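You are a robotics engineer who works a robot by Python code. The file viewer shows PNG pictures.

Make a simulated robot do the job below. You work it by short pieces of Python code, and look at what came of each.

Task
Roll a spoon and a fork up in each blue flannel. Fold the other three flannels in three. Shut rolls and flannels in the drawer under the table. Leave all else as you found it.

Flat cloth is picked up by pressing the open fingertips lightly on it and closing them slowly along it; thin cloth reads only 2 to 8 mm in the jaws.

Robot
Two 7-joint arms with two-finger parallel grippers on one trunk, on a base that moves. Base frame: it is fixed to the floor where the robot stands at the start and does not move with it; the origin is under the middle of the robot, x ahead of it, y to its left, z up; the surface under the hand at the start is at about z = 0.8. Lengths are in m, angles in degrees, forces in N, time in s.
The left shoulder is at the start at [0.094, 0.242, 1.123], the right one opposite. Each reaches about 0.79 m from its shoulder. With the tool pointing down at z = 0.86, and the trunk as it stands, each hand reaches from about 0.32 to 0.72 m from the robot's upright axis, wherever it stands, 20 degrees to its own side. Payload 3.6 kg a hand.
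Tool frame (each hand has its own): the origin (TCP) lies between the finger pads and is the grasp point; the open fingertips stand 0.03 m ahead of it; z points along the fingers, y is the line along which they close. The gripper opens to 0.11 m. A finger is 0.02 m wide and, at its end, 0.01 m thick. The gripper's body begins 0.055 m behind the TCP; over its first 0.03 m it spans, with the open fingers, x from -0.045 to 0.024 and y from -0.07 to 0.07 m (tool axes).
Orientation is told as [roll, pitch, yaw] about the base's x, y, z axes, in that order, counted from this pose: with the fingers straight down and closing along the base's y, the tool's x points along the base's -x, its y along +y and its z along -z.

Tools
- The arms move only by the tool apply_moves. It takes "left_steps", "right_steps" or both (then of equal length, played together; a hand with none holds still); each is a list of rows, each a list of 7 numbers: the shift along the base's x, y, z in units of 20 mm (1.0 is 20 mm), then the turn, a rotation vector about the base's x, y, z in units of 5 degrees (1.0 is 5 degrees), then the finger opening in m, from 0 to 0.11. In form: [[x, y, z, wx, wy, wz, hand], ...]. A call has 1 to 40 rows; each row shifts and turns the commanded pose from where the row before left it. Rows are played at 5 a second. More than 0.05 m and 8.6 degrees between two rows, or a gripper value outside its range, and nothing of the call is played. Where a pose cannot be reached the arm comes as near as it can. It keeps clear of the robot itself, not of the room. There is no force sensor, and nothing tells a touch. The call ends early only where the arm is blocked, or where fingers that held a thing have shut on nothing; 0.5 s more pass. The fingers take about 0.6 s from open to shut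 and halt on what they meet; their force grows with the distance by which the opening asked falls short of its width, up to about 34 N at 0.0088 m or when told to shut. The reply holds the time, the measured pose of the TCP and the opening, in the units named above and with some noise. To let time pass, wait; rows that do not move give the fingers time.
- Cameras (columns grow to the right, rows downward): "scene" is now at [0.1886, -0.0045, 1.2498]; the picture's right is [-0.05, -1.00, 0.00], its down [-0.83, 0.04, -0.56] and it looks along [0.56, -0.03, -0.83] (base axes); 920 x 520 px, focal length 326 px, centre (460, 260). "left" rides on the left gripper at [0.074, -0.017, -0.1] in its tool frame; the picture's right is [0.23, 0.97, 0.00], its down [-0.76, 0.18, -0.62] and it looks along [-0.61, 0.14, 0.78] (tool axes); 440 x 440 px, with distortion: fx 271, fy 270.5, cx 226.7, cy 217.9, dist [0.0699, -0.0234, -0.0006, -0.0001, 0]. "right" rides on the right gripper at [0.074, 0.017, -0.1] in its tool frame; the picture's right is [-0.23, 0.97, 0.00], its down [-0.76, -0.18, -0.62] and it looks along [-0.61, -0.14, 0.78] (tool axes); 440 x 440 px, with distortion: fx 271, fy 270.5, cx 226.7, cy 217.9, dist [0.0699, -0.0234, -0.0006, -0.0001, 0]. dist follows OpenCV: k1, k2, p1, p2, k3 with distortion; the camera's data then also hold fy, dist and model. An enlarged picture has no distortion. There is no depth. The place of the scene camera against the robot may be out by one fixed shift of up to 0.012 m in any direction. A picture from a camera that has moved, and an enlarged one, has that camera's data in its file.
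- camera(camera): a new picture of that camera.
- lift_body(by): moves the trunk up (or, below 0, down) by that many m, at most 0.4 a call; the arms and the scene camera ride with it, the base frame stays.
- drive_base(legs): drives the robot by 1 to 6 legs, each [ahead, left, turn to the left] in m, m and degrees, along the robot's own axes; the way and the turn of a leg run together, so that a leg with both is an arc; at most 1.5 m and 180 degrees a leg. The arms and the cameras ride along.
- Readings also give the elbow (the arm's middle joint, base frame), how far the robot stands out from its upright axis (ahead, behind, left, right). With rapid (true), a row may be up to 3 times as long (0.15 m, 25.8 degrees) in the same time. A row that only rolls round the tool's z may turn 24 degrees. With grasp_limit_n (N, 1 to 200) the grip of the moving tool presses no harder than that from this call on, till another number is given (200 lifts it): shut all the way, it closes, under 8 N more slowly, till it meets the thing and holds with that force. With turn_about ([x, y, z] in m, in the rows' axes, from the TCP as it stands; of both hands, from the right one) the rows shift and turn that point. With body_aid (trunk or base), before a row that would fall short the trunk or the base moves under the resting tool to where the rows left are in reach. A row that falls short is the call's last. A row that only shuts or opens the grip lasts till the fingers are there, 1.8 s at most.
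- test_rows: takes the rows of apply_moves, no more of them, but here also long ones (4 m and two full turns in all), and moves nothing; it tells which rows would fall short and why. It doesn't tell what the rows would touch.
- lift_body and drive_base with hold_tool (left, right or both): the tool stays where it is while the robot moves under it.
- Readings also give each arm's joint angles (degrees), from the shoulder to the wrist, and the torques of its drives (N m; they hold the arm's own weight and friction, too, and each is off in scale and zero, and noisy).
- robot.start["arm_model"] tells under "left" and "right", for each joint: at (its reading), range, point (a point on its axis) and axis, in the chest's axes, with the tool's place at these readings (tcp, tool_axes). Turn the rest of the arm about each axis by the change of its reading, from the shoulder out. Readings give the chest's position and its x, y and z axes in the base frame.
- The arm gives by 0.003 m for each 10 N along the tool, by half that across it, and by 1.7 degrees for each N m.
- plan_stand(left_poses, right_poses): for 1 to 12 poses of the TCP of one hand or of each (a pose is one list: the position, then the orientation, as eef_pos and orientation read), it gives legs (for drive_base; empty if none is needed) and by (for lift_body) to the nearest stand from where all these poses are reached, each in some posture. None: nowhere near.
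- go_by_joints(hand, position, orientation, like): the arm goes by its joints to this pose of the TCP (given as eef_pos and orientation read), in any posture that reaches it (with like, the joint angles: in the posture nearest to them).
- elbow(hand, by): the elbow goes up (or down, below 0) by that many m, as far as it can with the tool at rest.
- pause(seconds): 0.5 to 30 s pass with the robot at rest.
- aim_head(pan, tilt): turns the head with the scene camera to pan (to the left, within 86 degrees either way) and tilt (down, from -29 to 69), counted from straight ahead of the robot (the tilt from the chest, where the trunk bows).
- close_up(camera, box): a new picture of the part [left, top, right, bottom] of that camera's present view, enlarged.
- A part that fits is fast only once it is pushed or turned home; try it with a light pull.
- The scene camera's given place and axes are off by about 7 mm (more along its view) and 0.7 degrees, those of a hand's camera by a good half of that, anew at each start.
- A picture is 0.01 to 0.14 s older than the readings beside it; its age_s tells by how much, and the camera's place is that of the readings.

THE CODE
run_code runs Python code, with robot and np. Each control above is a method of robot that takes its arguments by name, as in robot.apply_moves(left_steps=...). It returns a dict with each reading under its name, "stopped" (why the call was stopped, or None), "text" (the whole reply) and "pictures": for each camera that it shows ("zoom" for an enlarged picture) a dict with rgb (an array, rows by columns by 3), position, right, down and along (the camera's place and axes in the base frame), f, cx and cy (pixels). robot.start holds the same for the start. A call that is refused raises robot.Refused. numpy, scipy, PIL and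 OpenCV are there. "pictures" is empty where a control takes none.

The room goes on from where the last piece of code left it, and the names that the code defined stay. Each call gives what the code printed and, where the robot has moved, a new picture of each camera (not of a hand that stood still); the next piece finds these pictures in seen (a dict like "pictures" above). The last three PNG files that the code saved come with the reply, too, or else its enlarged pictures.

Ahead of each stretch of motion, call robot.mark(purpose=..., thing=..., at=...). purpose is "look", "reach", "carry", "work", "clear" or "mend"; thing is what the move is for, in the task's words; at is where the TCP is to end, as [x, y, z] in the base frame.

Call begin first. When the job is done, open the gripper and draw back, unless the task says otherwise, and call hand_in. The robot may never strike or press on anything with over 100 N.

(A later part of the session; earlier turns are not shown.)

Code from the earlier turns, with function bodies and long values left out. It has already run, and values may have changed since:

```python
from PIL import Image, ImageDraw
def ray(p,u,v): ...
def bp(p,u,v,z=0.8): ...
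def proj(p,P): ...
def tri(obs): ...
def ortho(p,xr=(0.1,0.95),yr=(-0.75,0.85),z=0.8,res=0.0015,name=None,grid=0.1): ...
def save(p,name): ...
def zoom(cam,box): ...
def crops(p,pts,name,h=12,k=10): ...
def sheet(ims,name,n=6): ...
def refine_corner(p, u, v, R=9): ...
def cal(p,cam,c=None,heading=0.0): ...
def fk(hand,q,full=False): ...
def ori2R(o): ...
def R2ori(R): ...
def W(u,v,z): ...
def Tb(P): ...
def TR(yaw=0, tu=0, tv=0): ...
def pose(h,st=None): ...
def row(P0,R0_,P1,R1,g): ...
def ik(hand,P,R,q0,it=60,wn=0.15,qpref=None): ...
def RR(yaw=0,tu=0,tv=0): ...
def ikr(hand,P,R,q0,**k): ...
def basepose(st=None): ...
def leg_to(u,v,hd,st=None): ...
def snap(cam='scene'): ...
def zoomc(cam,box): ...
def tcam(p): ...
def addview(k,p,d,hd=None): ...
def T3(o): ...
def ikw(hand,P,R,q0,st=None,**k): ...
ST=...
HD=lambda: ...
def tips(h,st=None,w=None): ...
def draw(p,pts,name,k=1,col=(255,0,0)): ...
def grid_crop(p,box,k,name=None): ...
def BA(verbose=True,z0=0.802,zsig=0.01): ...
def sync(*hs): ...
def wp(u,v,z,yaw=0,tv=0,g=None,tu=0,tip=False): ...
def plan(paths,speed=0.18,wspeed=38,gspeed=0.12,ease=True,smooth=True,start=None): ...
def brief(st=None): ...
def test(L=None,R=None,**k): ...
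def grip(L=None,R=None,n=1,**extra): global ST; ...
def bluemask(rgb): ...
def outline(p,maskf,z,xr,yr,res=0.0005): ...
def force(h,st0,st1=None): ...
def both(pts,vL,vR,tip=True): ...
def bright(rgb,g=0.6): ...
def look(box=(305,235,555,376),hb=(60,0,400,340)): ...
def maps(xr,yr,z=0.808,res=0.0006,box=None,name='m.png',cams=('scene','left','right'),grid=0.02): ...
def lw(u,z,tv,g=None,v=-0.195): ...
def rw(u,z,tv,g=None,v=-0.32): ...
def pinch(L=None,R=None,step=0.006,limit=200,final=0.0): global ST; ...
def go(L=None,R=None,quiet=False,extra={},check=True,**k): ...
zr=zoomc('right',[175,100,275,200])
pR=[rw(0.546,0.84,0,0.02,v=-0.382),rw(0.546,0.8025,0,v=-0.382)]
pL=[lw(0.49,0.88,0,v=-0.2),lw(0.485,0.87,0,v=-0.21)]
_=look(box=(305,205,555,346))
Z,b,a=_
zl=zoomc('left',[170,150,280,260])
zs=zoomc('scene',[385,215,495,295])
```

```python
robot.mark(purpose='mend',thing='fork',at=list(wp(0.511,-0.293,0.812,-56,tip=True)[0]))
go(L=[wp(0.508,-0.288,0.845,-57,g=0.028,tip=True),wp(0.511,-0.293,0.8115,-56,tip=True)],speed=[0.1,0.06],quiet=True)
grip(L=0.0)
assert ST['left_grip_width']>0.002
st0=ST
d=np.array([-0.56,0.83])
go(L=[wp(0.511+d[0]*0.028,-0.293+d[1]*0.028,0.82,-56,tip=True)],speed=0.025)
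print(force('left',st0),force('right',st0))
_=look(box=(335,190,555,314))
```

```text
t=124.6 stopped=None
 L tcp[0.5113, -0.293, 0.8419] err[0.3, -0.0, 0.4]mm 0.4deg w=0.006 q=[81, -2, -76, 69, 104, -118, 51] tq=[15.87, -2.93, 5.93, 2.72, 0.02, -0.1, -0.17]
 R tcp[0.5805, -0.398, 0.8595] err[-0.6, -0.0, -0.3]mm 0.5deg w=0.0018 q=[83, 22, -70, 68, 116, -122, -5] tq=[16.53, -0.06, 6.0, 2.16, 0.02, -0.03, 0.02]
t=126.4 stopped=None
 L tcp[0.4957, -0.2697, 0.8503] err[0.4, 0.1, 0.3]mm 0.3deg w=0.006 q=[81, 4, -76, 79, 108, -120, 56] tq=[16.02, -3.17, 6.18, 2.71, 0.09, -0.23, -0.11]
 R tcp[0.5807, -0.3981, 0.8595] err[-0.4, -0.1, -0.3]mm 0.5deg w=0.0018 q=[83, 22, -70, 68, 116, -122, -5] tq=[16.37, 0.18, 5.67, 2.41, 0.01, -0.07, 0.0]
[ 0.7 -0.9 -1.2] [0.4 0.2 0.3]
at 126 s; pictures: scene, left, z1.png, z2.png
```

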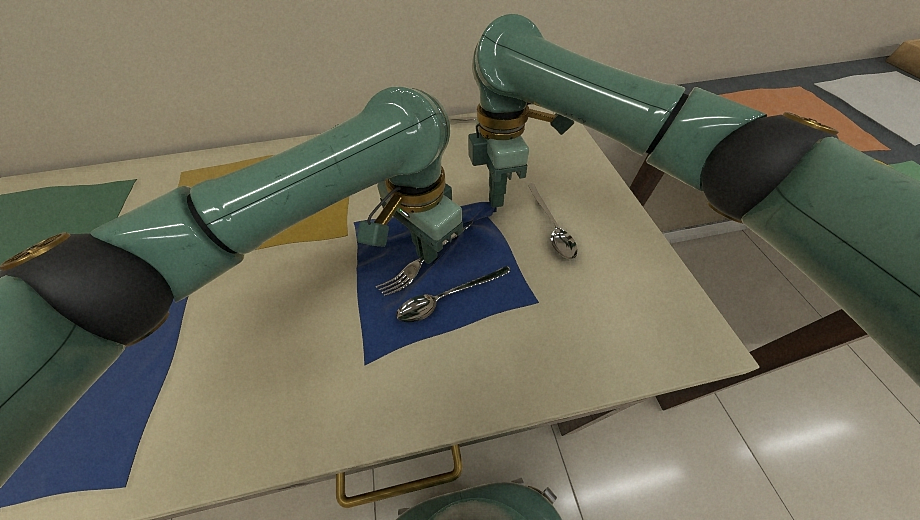

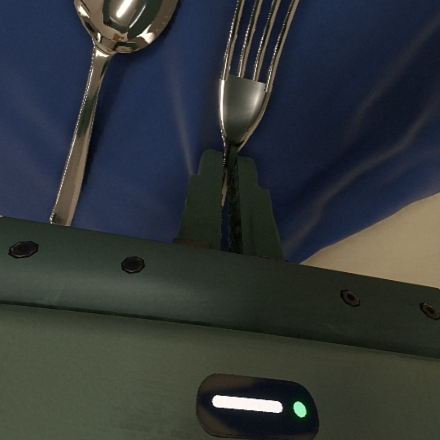

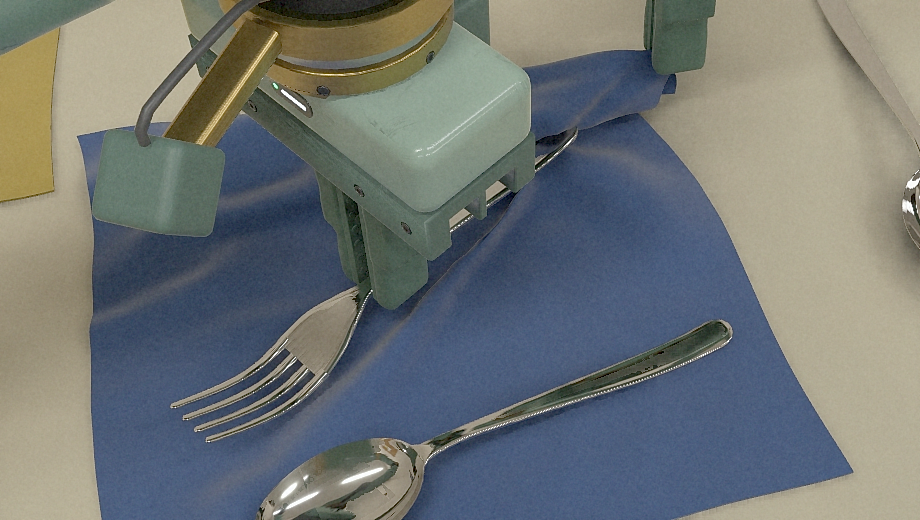

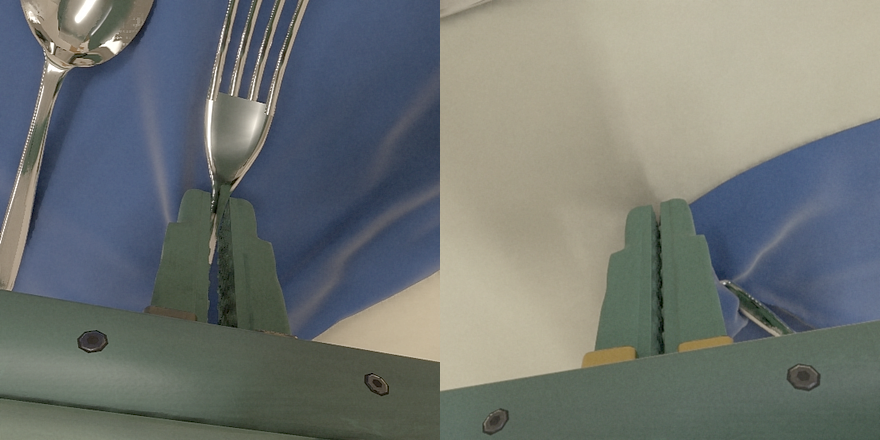

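```python
go(L=[wp(0.511+d[0]*0.048,-0.293+d[1]*0.048,0.828,-56,tip=True)],speed=0.025)
print(force('left',st0),force('right',st0))
_=look(box=(335,190,555,314),hb=(140,100,360,320))
```

```text
t=127.9 stopped=None
 L tcp[0.4837, -0.2532, 0.8582] err[-0.5, -0.1, 0.2]mm 0.2deg w=0.006 q=[82, 8, -77, 86, 110, -121, 60] tq=[15.72, -2.56, 6.73, 1.88, 0.06, -0.19, -0.2]
 R tcp[0.5806, -0.398, 0.8596] err[-0.5, -0.0, -0.2]mm 0.4deg w=0.0018 q=[83, 22, -70, 68, 116, -122, -5] tq=[16.05, 0.13, 5.61, 2.29, 0.04, -0.03, 0.04]
[-0.  -0.7 -1. ] [0.4 0.  0.9]
at 128 s; pictures: scene, left, z1.png, z2.png
```

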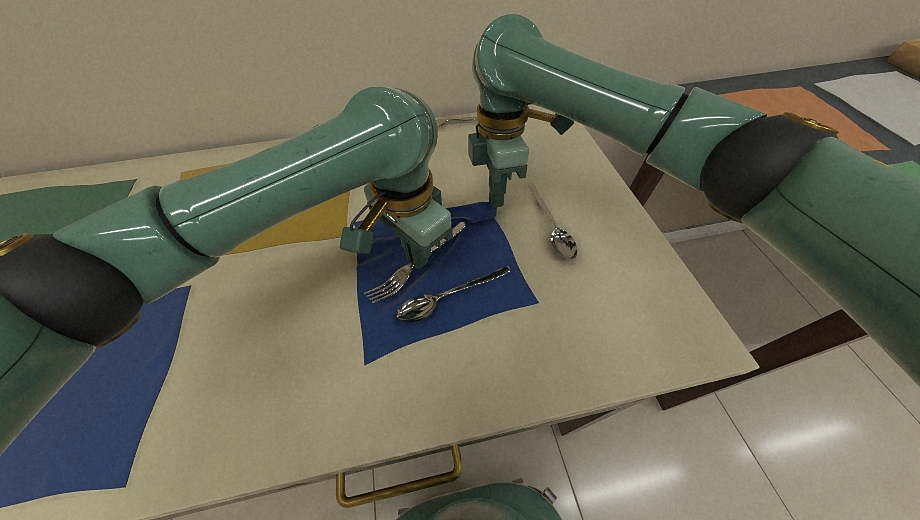

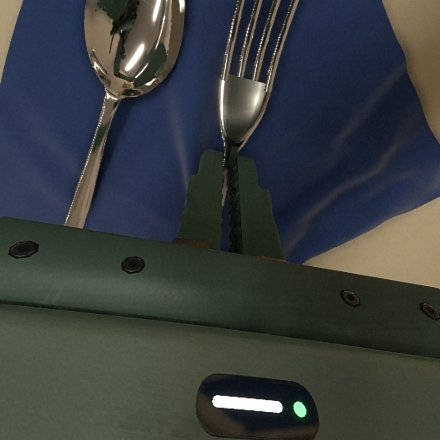

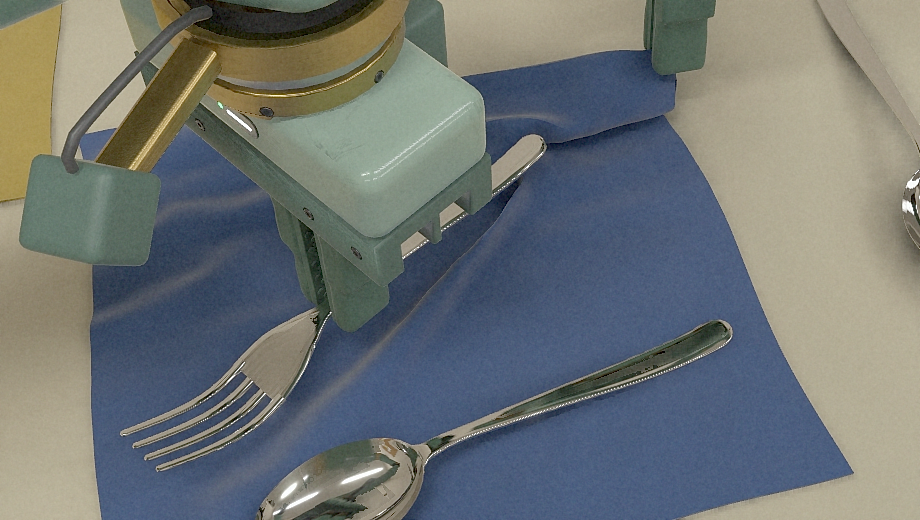

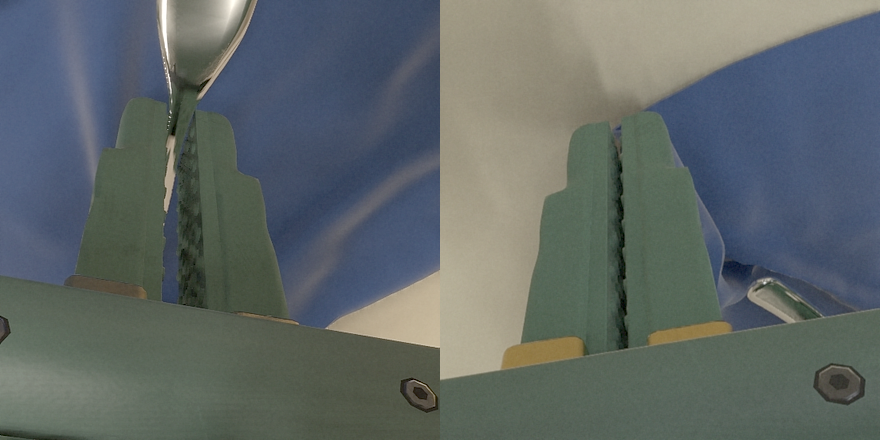

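```python
robot.mark(purpose='mend',thing='blue flannel',at=list(rw(0.59,0.875,6,v=-0.40)[0]))
go(L=[wp(0.475,-0.22,0.86,-62,tip=True),wp(0.47,-0.11,0.885,-80,tip=True)],R=[rw(0.578,0.85,6,v=-0.398),rw(0.575,0.875,6,v=-0.40)],speed=[0.08,0.12])
_=look(box=(345,165,555,330),hb=(140,60,400,320))
zs=zoomc('scene',[430,175,520,250]);Image.fromarray(bright(zs['rgb'],0.45)).save('z3.png')
```

```text
t=130.2 stopped=None
 L tcp[0.4701, -0.1101, 0.9157] err[0.1, -0.1, 0.7]mm 0.4deg w=0.006 q=[84, 33, -70, 107, 125, -130, 38] tq=[14.5, -0.43, 6.59, 1.29, 0.08, -0.17, -0.11]
 R tcp[0.5778, -0.4004, 0.9048] err[-0.3, -0.4, -0.0]mm 0.2deg w=0.0018 q=[89, 23, -72, 71, 124, -128, 0] tq=[15.96, -0.49, 6.27, 1.62, 0.01, -0.02, 0.0]
at 130 s; pictures: scene, right, left, z1.png, z2.png, z3.png
```

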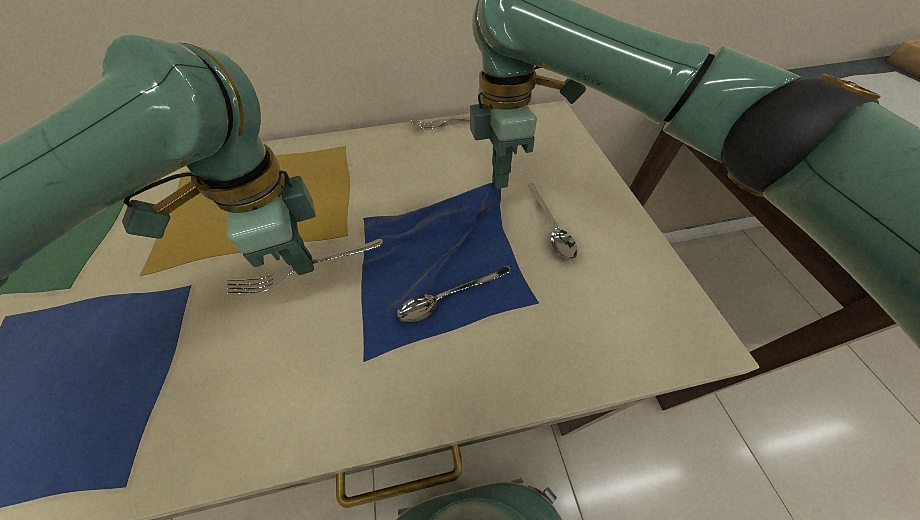

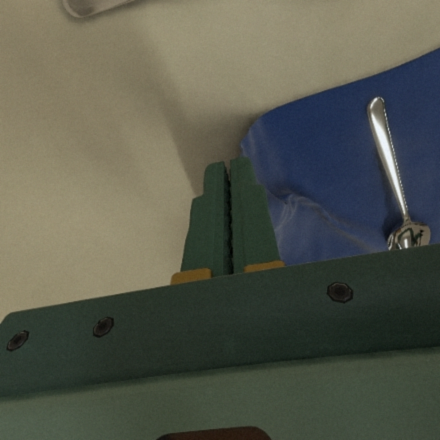

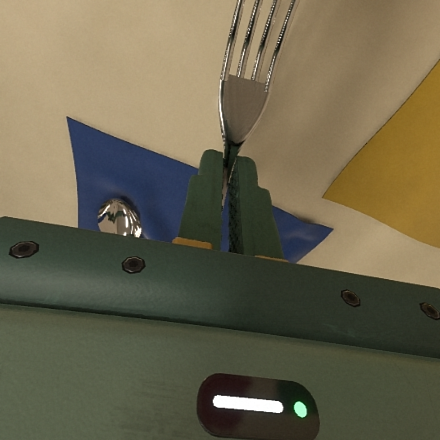

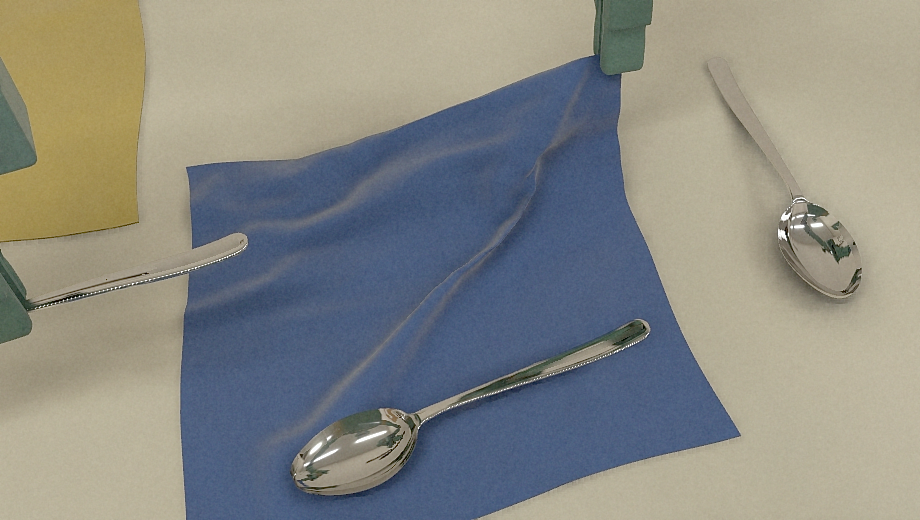

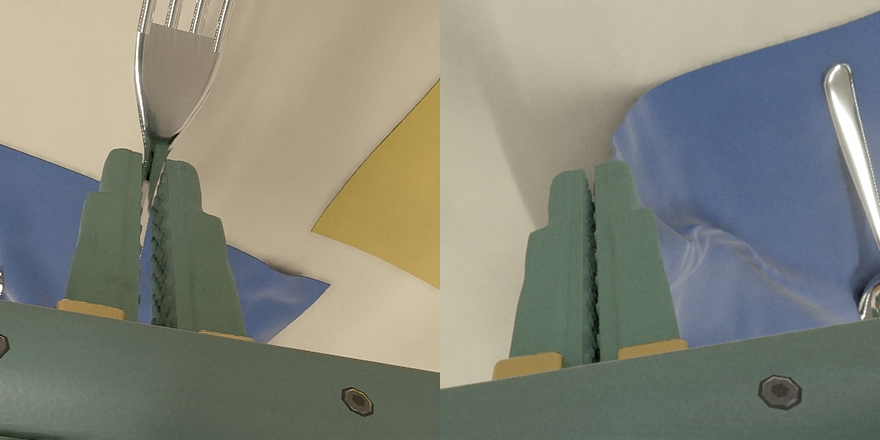

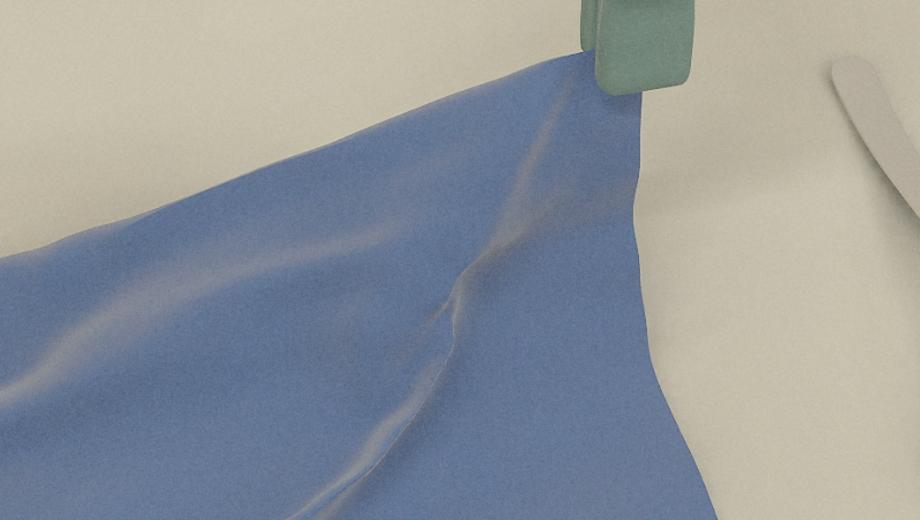

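```python
maps((0.32,0.70),(-0.52,-0.10),res=0.0005,z=0.803,cams=('scene',))
```

```text
at 130 s; pictures: m.png
```

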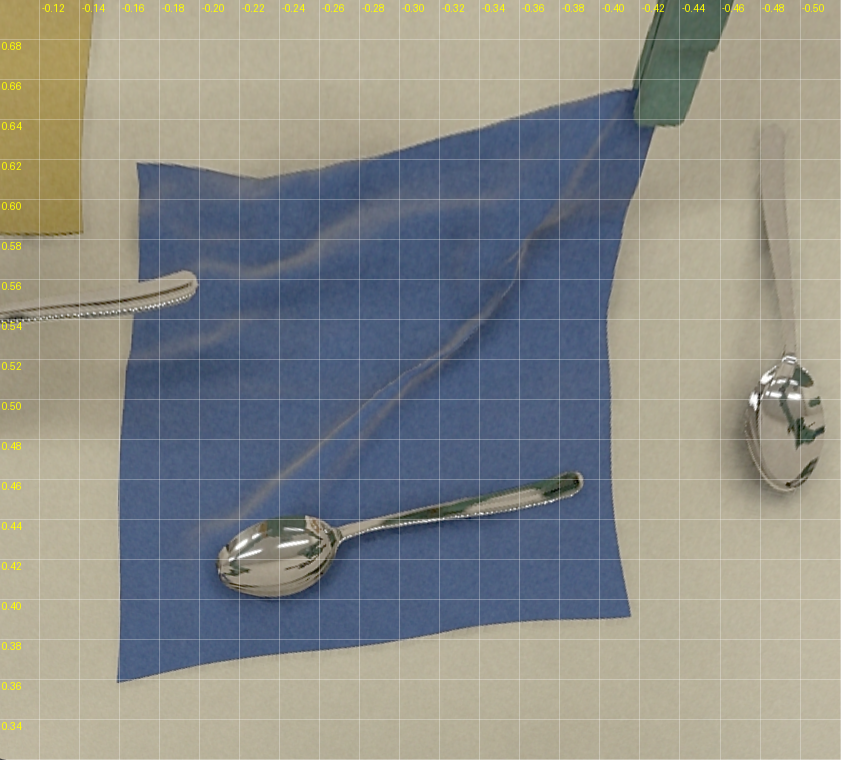

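```python
go(R=[rw(0.60,0.845,5,v=-0.41),rw(0.622,0.809,3,v=-0.415)],speed=0.06,quiet=True)
robot.mark(purpose='mend',thing='spoon',at=list(wp(0.4316,-0.299,0.8055,105,tip=True)[0]))
go(R=[rw(0.624,0.811,3,0.02,v=-0.415),rw(0.615,0.85,0,0.03,v=-0.41),wp(0.50,-0.335,0.875,98,tip=True),wp(0.432,-0.30,0.85,105,tip=True)],speed=[0.02,0.1,0.18,0.15],gspeed=0.07)
Z,b,a=look(box=(345,195,555,375),hb=(110,0,370,260))
```

```text
t=134.9 stopped=None
 L tcp[0.4703, -0.1102, 0.9156] err[0.3, -0.2, 0.6]mm 0.4deg w=0.006 q=[84, 33, -70, 107, 125, -130, 38] tq=[14.52, -0.04, 7.0, 1.51, 0.0, -0.1, -0.18]
 R tcp[0.4318, -0.2996, 0.8796] err[-0.2, 0.4, -0.4]mm 0.3deg w=0.0288 q=[84, 23, -79, 109, 117, -122, 19] tq=[13.24, -0.92, 6.48, 1.9, 0.04, 0.01, 0.05]
at 135 s; pictures: scene, right, z1.png, z2.png
```

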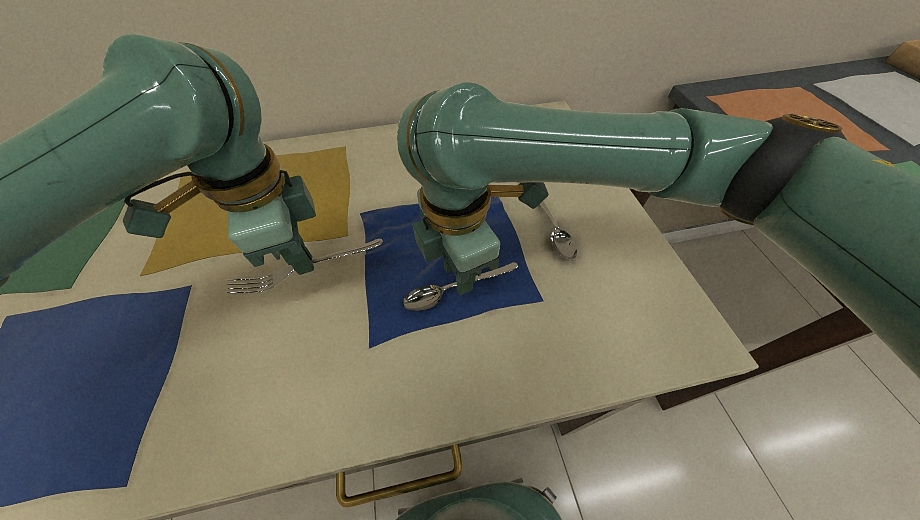

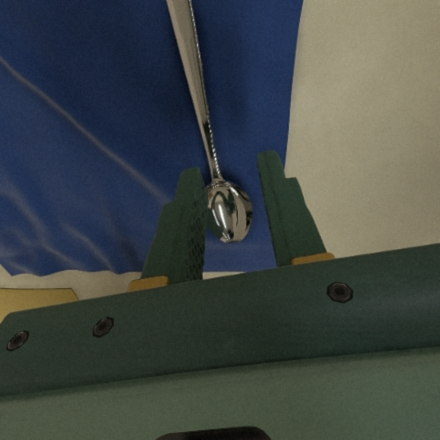

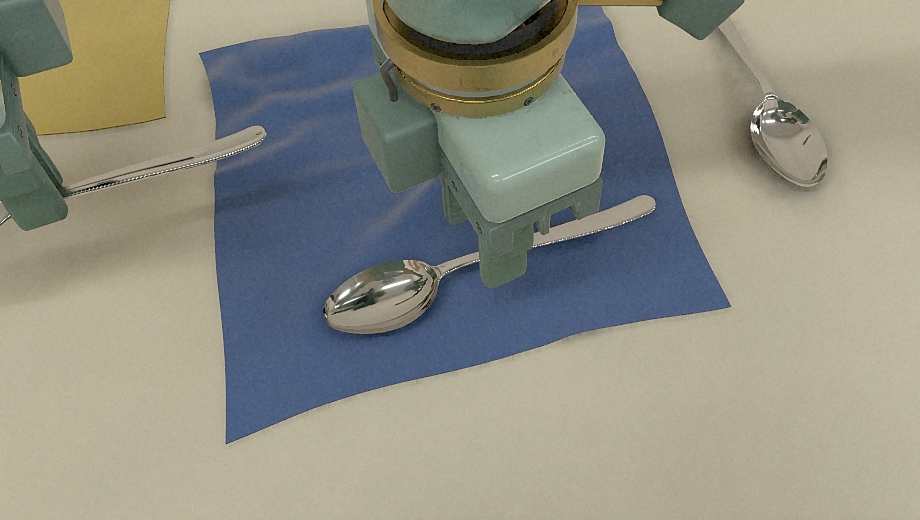

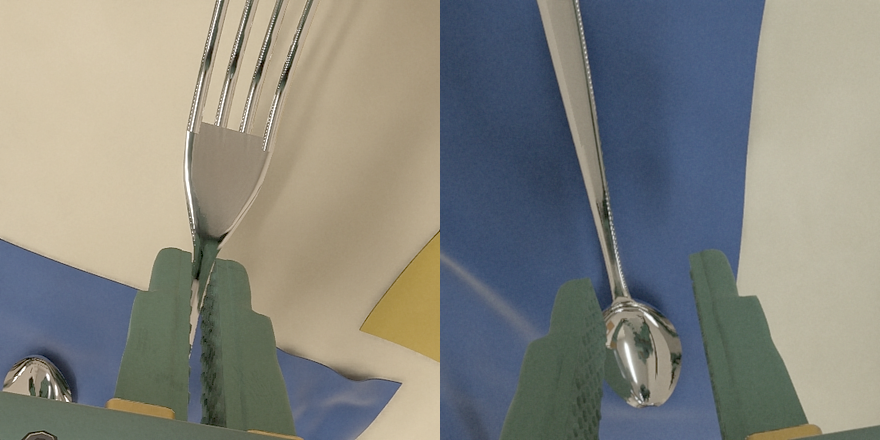

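```python
j,e=T3([(a,180,297),(Z,440,272)]);en=Tb(bp(Z,653,204,0.808));print(j,e,en,np.degrees(np.arctan2(j[1]-en[1],j[0]-en[0])))
print(Tb(bp(a,120,0,0.808)))
print('NL',Tb(bp(Z,226,443,0.803)),'NR',Tb(bp(Z,731,307,0.803)),'FL',Tb(bp(Z,199,53,0.803)),'Nmid',Tb(bp(Z,480,364,0.803)),'L',Tb(bp(Z,216,230,0.803)),'R',Tb(bp(Z,662,140,0.803)))
```

```text
[ 0.439 -0.281  0.816] [array([ 1.9, -1.8]), array([-1.5, -1.3])] [ 0.459 -0.402  0.808] 99.49415899988425
[ 0.457 -0.37   0.808]
NL [ 0.376 -0.167  0.803] NR [ 0.393 -0.423  0.803] FL [ 0.631 -0.163  0.803] Nmid [ 0.39  -0.292  0.803] L [ 0.497 -0.167  0.803] R [ 0.503 -0.422  0.803]
at 135 s; pictures: none, as the robot has not moved
```

```python
go(R=[wp(0.444,-0.3095,0.83,100,tip=True),wp(0.4445,-0.3095,0.8062,100,tip=True)],speed=[0.08,0.06],quiet=True)
grip(R=0.0)
assert ST['right_grip_width']>0.003
go(R=[wp(0.452,-0.307,0.822,99,tip=True),wp(0.482,-0.296,0.82,93,tip=True),wp(0.485,-0.295,0.8066,93,tip=True)],speed=[0.06,0.08,0.04],quiet=True)
grip(R=0.026)
pR=[wp(0.485,-0.298,0.85,93,tip=True),wp(0.45,-0.40,0.875,93,tip=True),wp(0.42,-0.43,0.875,93,tip=True)]
pL=[wp(0.472,-0.12,0.885,-81,tip=True),wp(0.482,-0.23,0.865,-86,tip=True),wp(0.485,-0.29,0.838,-87,tip=True)]
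robot.mark(purpose='mend',thing='fork',at=list(wp(0.485,-0.293,0.82,-87,tip=True)[0]))
go(L=pL,R=pR,speed=[0.1,0.15,0.1])
Z,b,a=look(box=(365,215,525,305),hb=(110,0,370,260))
```

```text
t=137.0 stopped=None
 L tcp[0.4703, -0.1101, 0.9155] err[0.3, -0.1, 0.5]mm 0.4deg w=0.006 q=[84, 33, -70, 107, 125, -130, 38] tq=[14.44, -0.17, 7.04, 1.51, 0.01, -0.11, -0.17]
 R tcp[0.4438, -0.3088, 0.8359] err[-0.7, 0.7, -0.3]mm 0.1deg w=0.0062 q=[78, 24, -79, 105, 109, -118, 17] tq=[12.69, -0.68, 6.42, 2.67, 0.0, 0.03, 0.04]
t=139.4 stopped=None
 L tcp[0.4703, -0.1101, 0.9155] err[0.3, -0.1, 0.5]mm 0.5deg w=0.006 q=[84, 33, -70, 107, 125, -130, 38] tq=[14.47, -0.19, 7.05, 1.47, 0.0, -0.11, -0.15]
 R tcp[0.4851, -0.2952, 0.8363] err[0.1, -0.2, -0.3]mm 0.3deg w=0.026 q=[79, 19, -78, 94, 108, -118, 18] tq=[13.61, -1.32, 6.63, 2.32, -0.06, 0.01, -0.01]
t=142.0 stopped=None
 L tcp[0.4845, -0.2902, 0.868] err[-0.5, -0.2, 0.0]mm 0.4deg w=0.006 q=[80, 0, -73, 79, 110, -126, 31] tq=[14.97, -2.68, 6.68, 2.88, -0.09, -0.02, -0.18]
 R tcp[0.4196, -0.4295, 0.9044] err[-0.4, 0.5, -0.6]mm 0.3deg w=0.026 q=[84, 47, -75, 122, 122, -121, 21] tq=[11.68, 0.88, 6.27, 0.9, 0.06, -0.09, 0.02]
at 142 s; pictures: scene, right, left, z1.png, z2.png
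```

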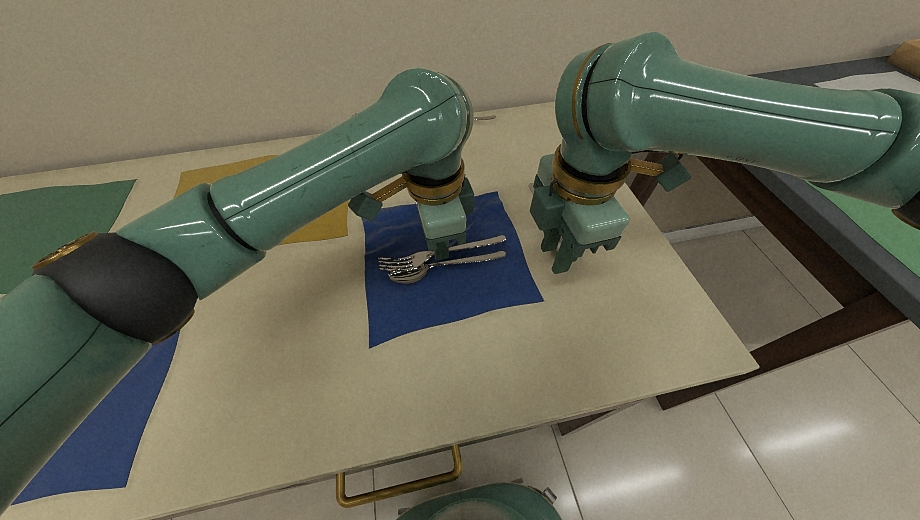

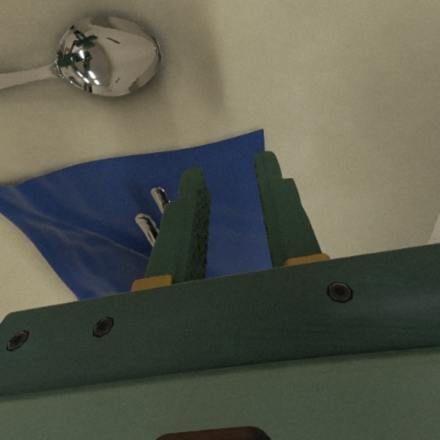

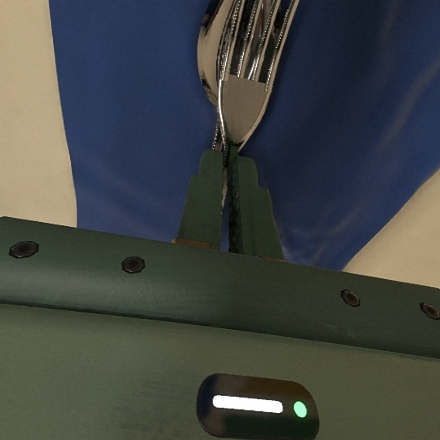

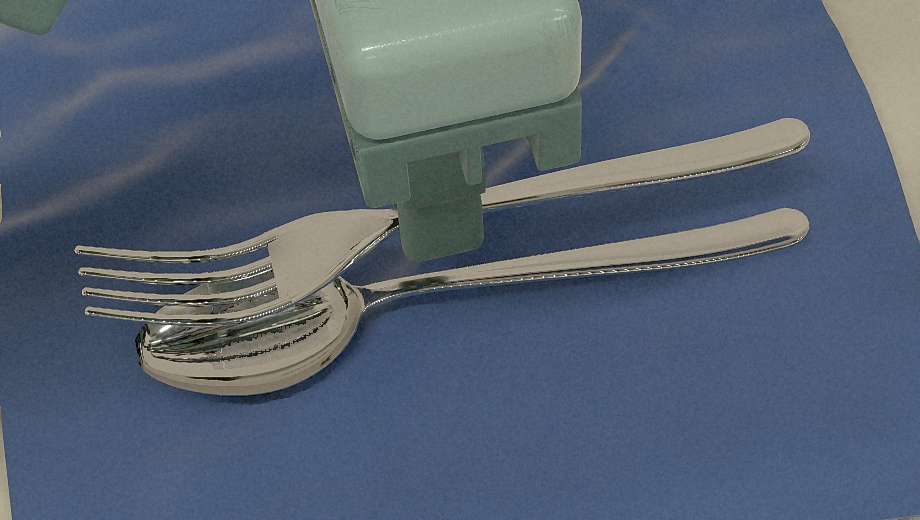

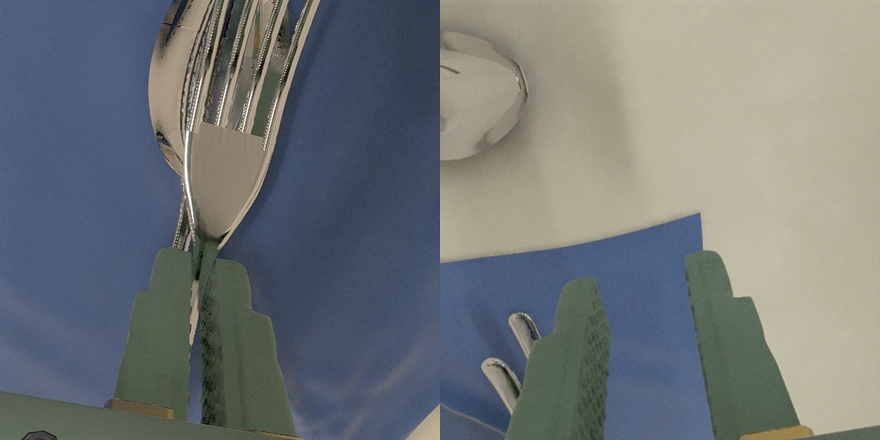

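```python
print('spoon end',T3([(a,75,314),(Z,808,222)]),'fork end',T3([(a,48,360),(Z,808,133)]))
print('spoon neck',T3([(b,190,185),(Z,365,295)]),Tb(bp(Z,365,295,0.8165)),'fork neck',T3([(b,207,245),(Z,392,215)]),'fork root',T3([(b,232,130),(Z,273,268)]))
print('bowl',Tb(bp(Z,250,335,0.814)),Tb(bp(b,149,95,0.815)))
```

```text
spoon end (array([ 0.489, -0.392,  0.805]), [array([ 2.2, -1.6]), array([-2.1, -4.3])]) fork end (array([ 0.494, -0.391,  0.839]), [array([ 2.3, -1.6]), array([-1.6, -4.2])])
spoon neck (array([ 0.474, -0.266,  0.829]), [array([0.1, 0.8]), array([-0.7,  0.7])]) [ 0.482 -0.266  0.817] fork neck (array([ 0.482, -0.276,  0.849]), [array([1.4, 5.2]), array([-3.8,  4.6])]) fork root (array([ 0.479, -0.245,  0.842]), [array([-0.2, -3.1]), array([ 2.1, -1.4])])
bowl [ 0.478 -0.235  0.814] [ 0.456 -0.249  0.815]
at 142 s; pictures: none, as the robot has not moved
```

```python
go(L=[wp(0.4835,-0.289,0.815,-89,tip=True)],speed=0.04,quiet=True)
grip(L=0.026)
robot.mark(purpose='reach',thing='blue flannel',at=list(wp(0.40,-0.385,0.803,93,tip=True)[0]))
pL=[wp(0.481,-0.286,0.85,-89,tip=True),wp(0.43,-0.225,0.865,-87,tip=True),wp(0.394,-0.205,0.845,-86,g=0.026,tip=True)]
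pR=[wp(0.418,-0.425,0.872,93,tip=True),wp(0.408,-0.40,0.86,93,tip=True),wp(0.402,-0.385,0.845,93,g=0.026,tip=True)]
go(L=pL,R=pR,speed=[0.1,0.15,0.12])
Z,b,a=look(box=(345,215,565,365))
```

```text
t=144.3 stopped=None
 L tcp[0.4831, -0.2894, 0.8449] err[-0.4, -0.4, -0.1]mm 0.2deg w=0.026 q=[77, 0, -73, 78, 106, -124, 27] tq=[14.62, -2.88, 6.12, 3.33, -0.09, -0.07, -0.16]
 R tcp[0.4197, -0.4293, 0.9048] err[-0.3, 0.7, -0.2]mm 0.2deg w=0.026 q=[84, 47, -75, 122, 122, -121, 21] tq=[10.82, 1.34, 6.46, 1.11, -0.13, -0.01, 0.0]
t=146.2 stopped=None
 L tcp[0.3941, -0.2047, 0.875] err[0.1, 0.3, 0.0]mm 0.1deg w=0.026 q=[80, 20, -78, 114, 118, -127, 49] tq=[13.32, -1.82, 6.56, 1.73, 0.09, -0.11, -0.19]
 R tcp[0.4017, -0.3843, 0.8752] err[-0.3, 0.7, 0.2]mm 0.3deg w=0.026 q=[82, 40, -79, 123, 116, -119, 28] tq=[10.73, 0.46, 6.38, 1.55, -0.09, 0.04, -0.03]
at 146 s; pictures: scene, right, left, z1.png, z2.png
```

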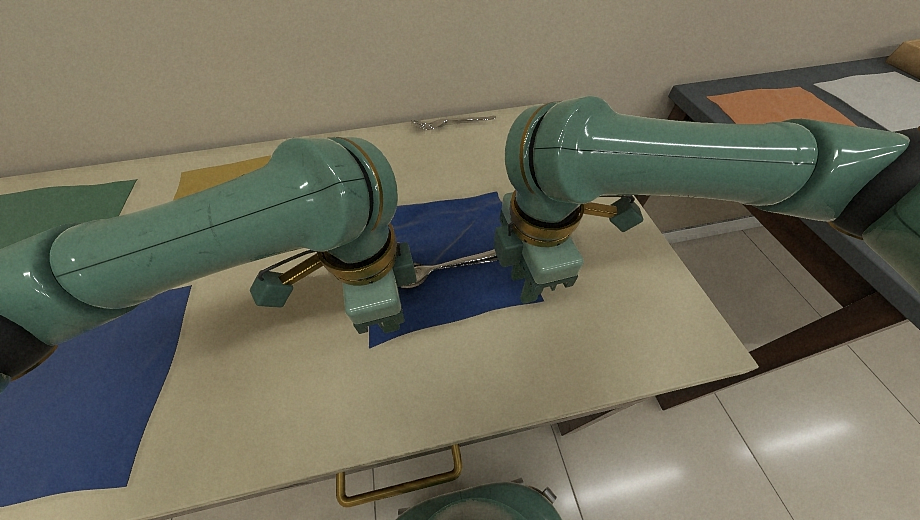

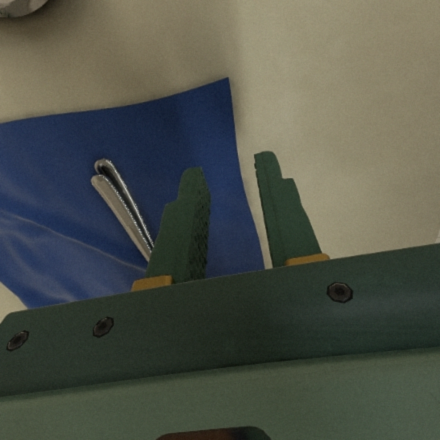

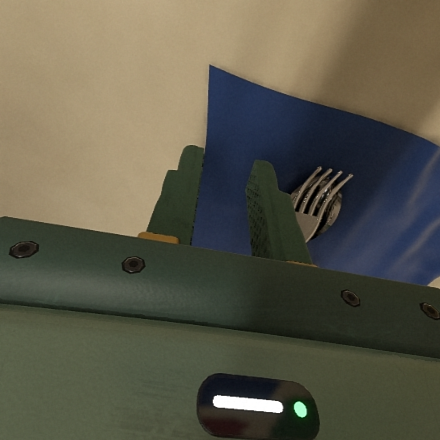

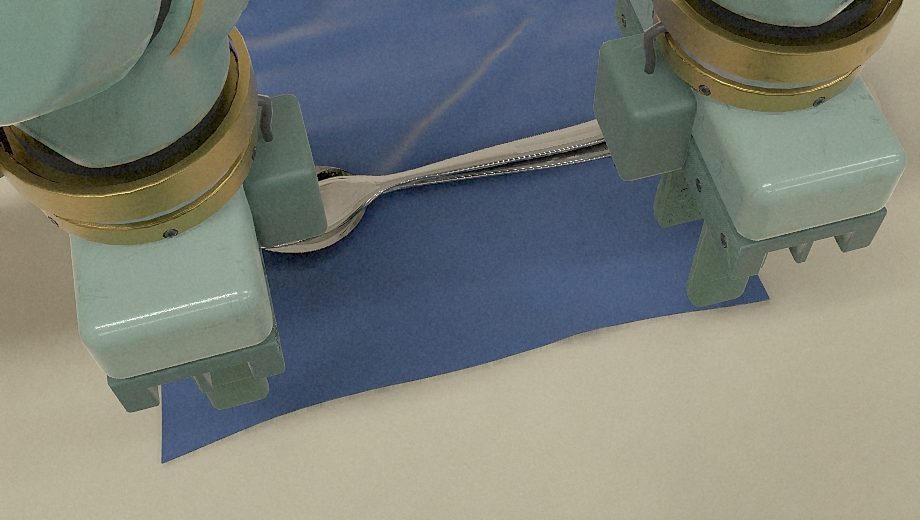

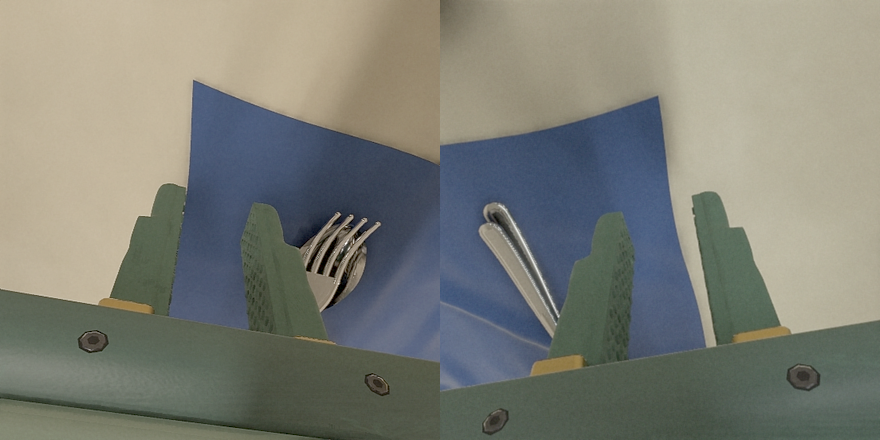

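```python
def edge_u(cam,v,ur,maskf=bluemask,side='near',z=0.8025):
    p=snap(cam);m,fu,fv=outline(p,maskf,z,ur,(v-0.012,v+0.012),res=0.0003)
    out=[]
    for j in (5,m.shape[1]//2,m.shape[1]-5):
        idx=np.where(m[:,j])[0]
        out.append(round(fu(idx.max() if side=='near' else idx.min()),4) if len(idx) else None)
    return out
print([edge_u('left',v,(0.36,0.42)) for v in(-0.185,-0.205)],[edge_u('right',v,(0.37,0.43)) for v in(-0.385,-0.405)])
print([edge_u('scene',v,(0.36,0.43)) for v in(-0.205,-0.385)])
```

```text
[[np.float64(0.3732), np.float64(0.3753), np.float64(0.3777)], [np.float64(0.3774), np.float64(0.3798), np.float64(0.3816)]] [[np.float64(0.3982), np.float64(0.3976), np.float64(0.397)], [np.float64(0.397), np.float64(0.3964), np.float64(0.3958)]]
[[np.float64(0.3838), np.float64(0.3862), np.float64(0.388)], [np.float64(0.3976), np.float64(0.397), np.float64(0.4159)]]
at 146 s; pictures: none, as the robot has not moved
```

```python
go(L=[wp(0.391,-0.205,0.815,-82,-3,tip=True),wp(0.391,-0.205,0.7995,-82,-3,tip=True)],R=[wp(0.4085,-0.385,0.815,90,-3,tip=True),wp(0.4085,-0.385,0.799,90,-3,tip=True)],speed=[0.08,0.04])
Z,b,a=look(box=(345,215,565,365),hb=(150,90,310,250))
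```

```text
t=147.5 stopped=None
 L tcp[0.3896, -0.2052, 0.8323] err[0.2, -0.2, 2.8]mm 0.2deg w=0.026 q=[73, 20, -79, 114, 106, -126, 51] tq=[10.49, -1.84, 5.07, 2.06, -0.02, 0.03, -0.18]
 R tcp[0.4063, -0.3846, 0.8312] err[-0.6, 0.4, 2.2]mm 0.2deg w=0.026 q=[73, 40, -78, 121, 104, -116, 26] tq=[9.46, 0.55, 4.62, 1.49, -0.1, -0.14, 0.01]
at 147 s; pictures: scene, right, left, z1.png, z2.png
```

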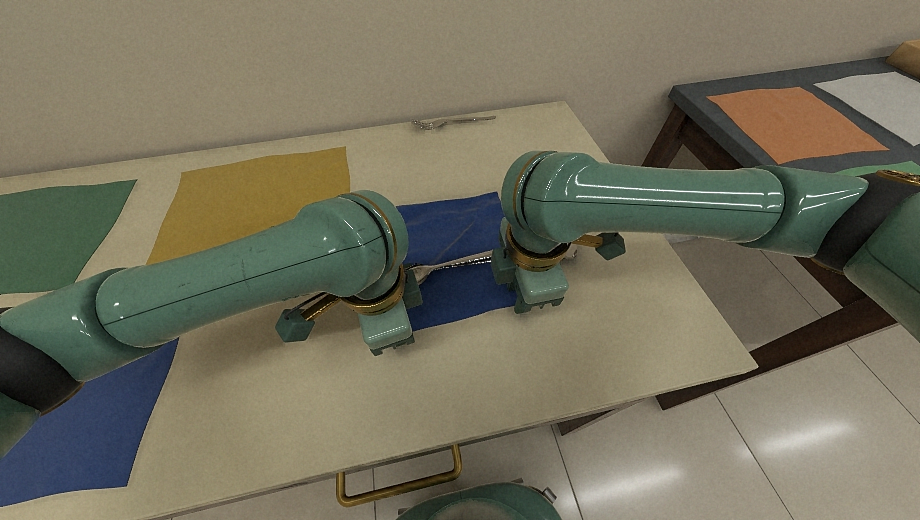

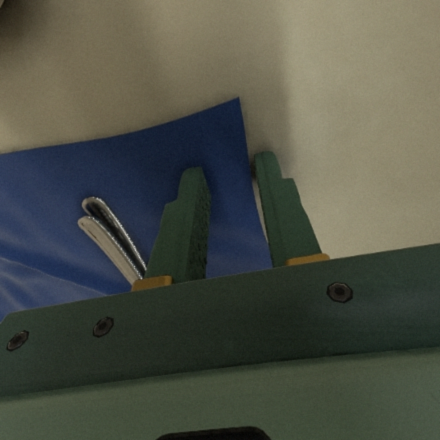

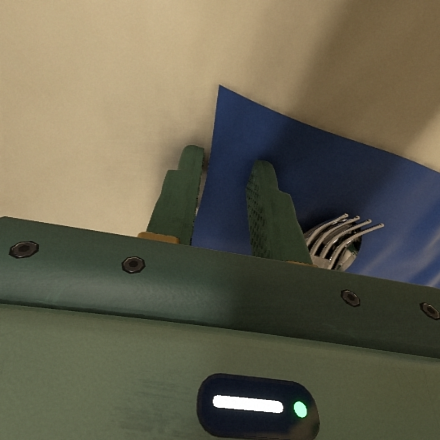

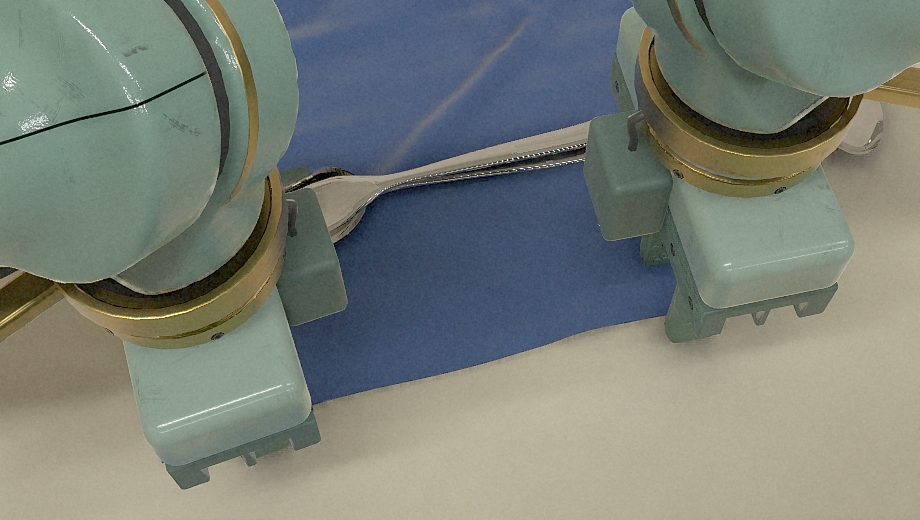

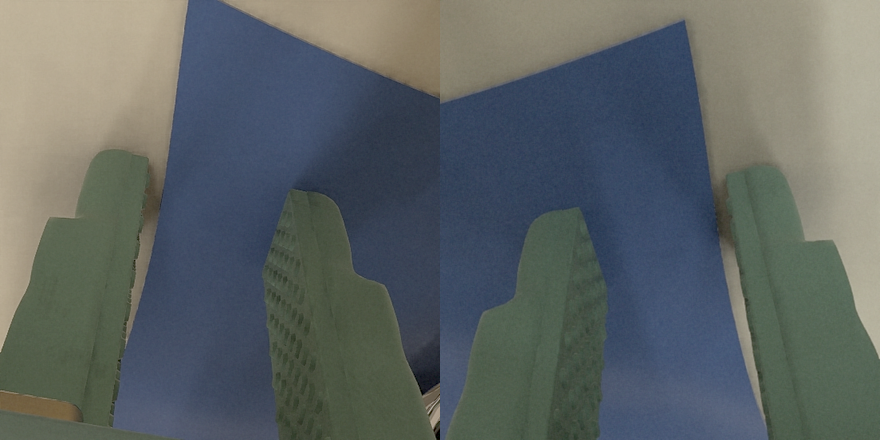

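```python
robot.mark(purpose='work',thing='blue flannel',at=list(wp(0.42,-0.385,0.803,90,tip=True)[0]))
pinch(L=(0.011,0.0015,0),R=(0.011,0,0))
Z,b,a=look(box=(345,215,565,365),hb=(150,70,330,250))
```

```text
t=148.6 stopped=None
 L tcp[0.3993, -0.2046, 0.832] err[-1.1, -1.1, 2.5]mm 0.2deg w=0.0023 q=[73, 20, -78, 112, 106, -125, 49] tq=[11.43, -1.18, 4.57, 1.37, -0.24, -0.27, -0.18]
 R tcp[0.4169, -0.3841, 0.8311] err[-1.0, 0.9, 2.1]mm 0.2deg w=0.0023 q=[74, 39, -77, 119, 104, -116, 24] tq=[9.1, 1.47, 4.62, 1.02, -0.47, -0.18, -0.02]
at 149 s; pictures: scene, right, left, z1.png, z2.png
```

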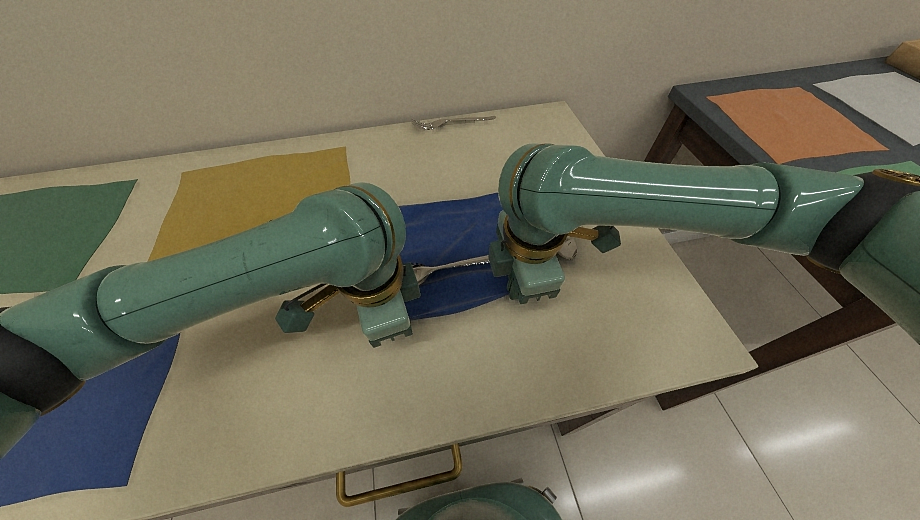

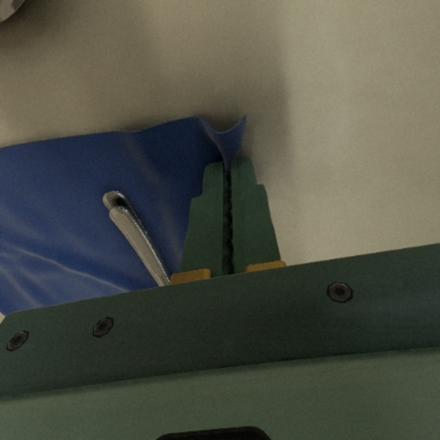

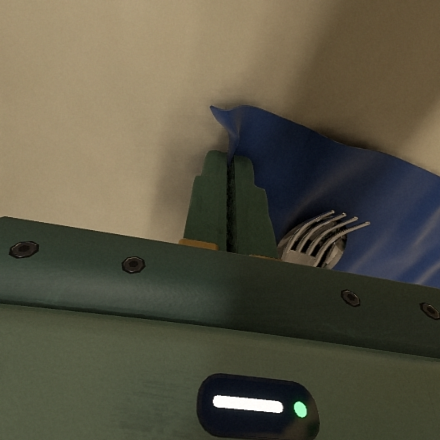

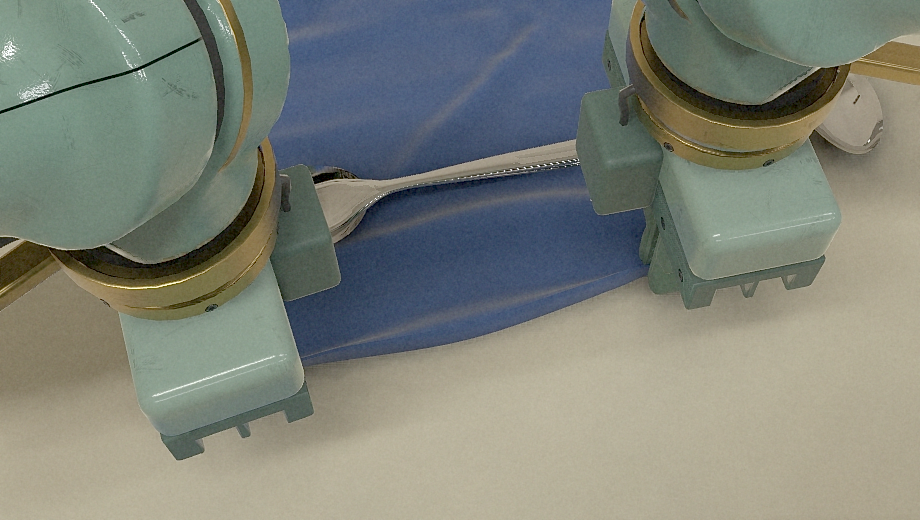

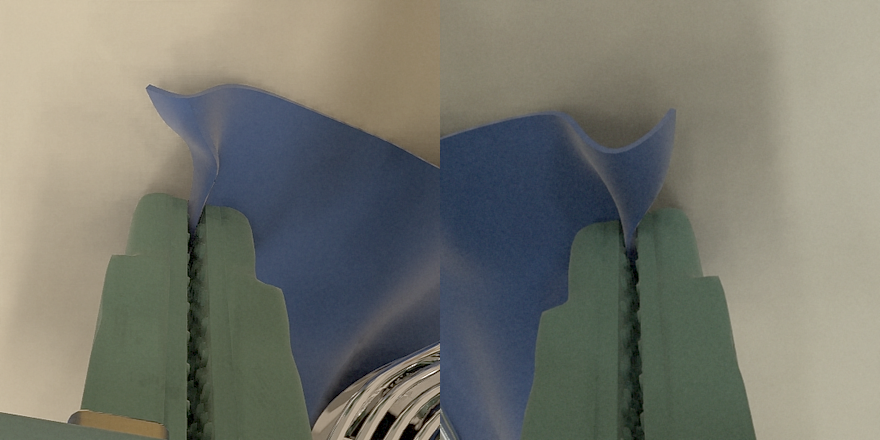

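```python
def l2(u,z,tv,g=None,v=-0.205,yaw=-85): return wp(u,v,z,yaw,tv,g,tip=True)
def r2(u,z,tv,g=None,v=-0.385,yaw=92): return wp(u,v,z,yaw,tv,g,tip=True)
robot.mark(purpose='work',thing='blue flannel',at=list(r2(0.515,0.825,24)[0]))
pL=[l2(0.411,0.829,0),l2(0.44,0.853,8),l2(0.475,0.851,17),l2(0.502,0.834,24)]
pR=[r2(0.427,0.827,0),r2(0.454,0.849,8),r2(0.488,0.846,17),r2(0.516,0.824,24)]
go(L=pL,R=pR,speed=0.07)
Z,b,a=look(box=(345,185,565,335),hb=(120,20,360,260))
```

```text
t=151.5 stopped=None
 L tcp[0.5136, -0.2051, 0.862] err[-0.6, -0.1, 0.6]mm 0.3deg w=0.0023 q=[84, 5, -73, 57, 138, -137, 20] tq=[16.96, -2.18, 5.57, 2.22, 0.18, -0.05, -0.19]
 R tcp[0.5273, -0.3849, 0.8513] err[-0.9, 0.1, -0.1]mm 0.2deg w=0.0023 q=[86, 20, -80, 64, 140, -132, 1] tq=[15.53, 0.58, 5.99, 1.64, 0.26, -0.04, -0.03]
at 151 s; pictures: scene, right, left, z1.png, z2.png
```

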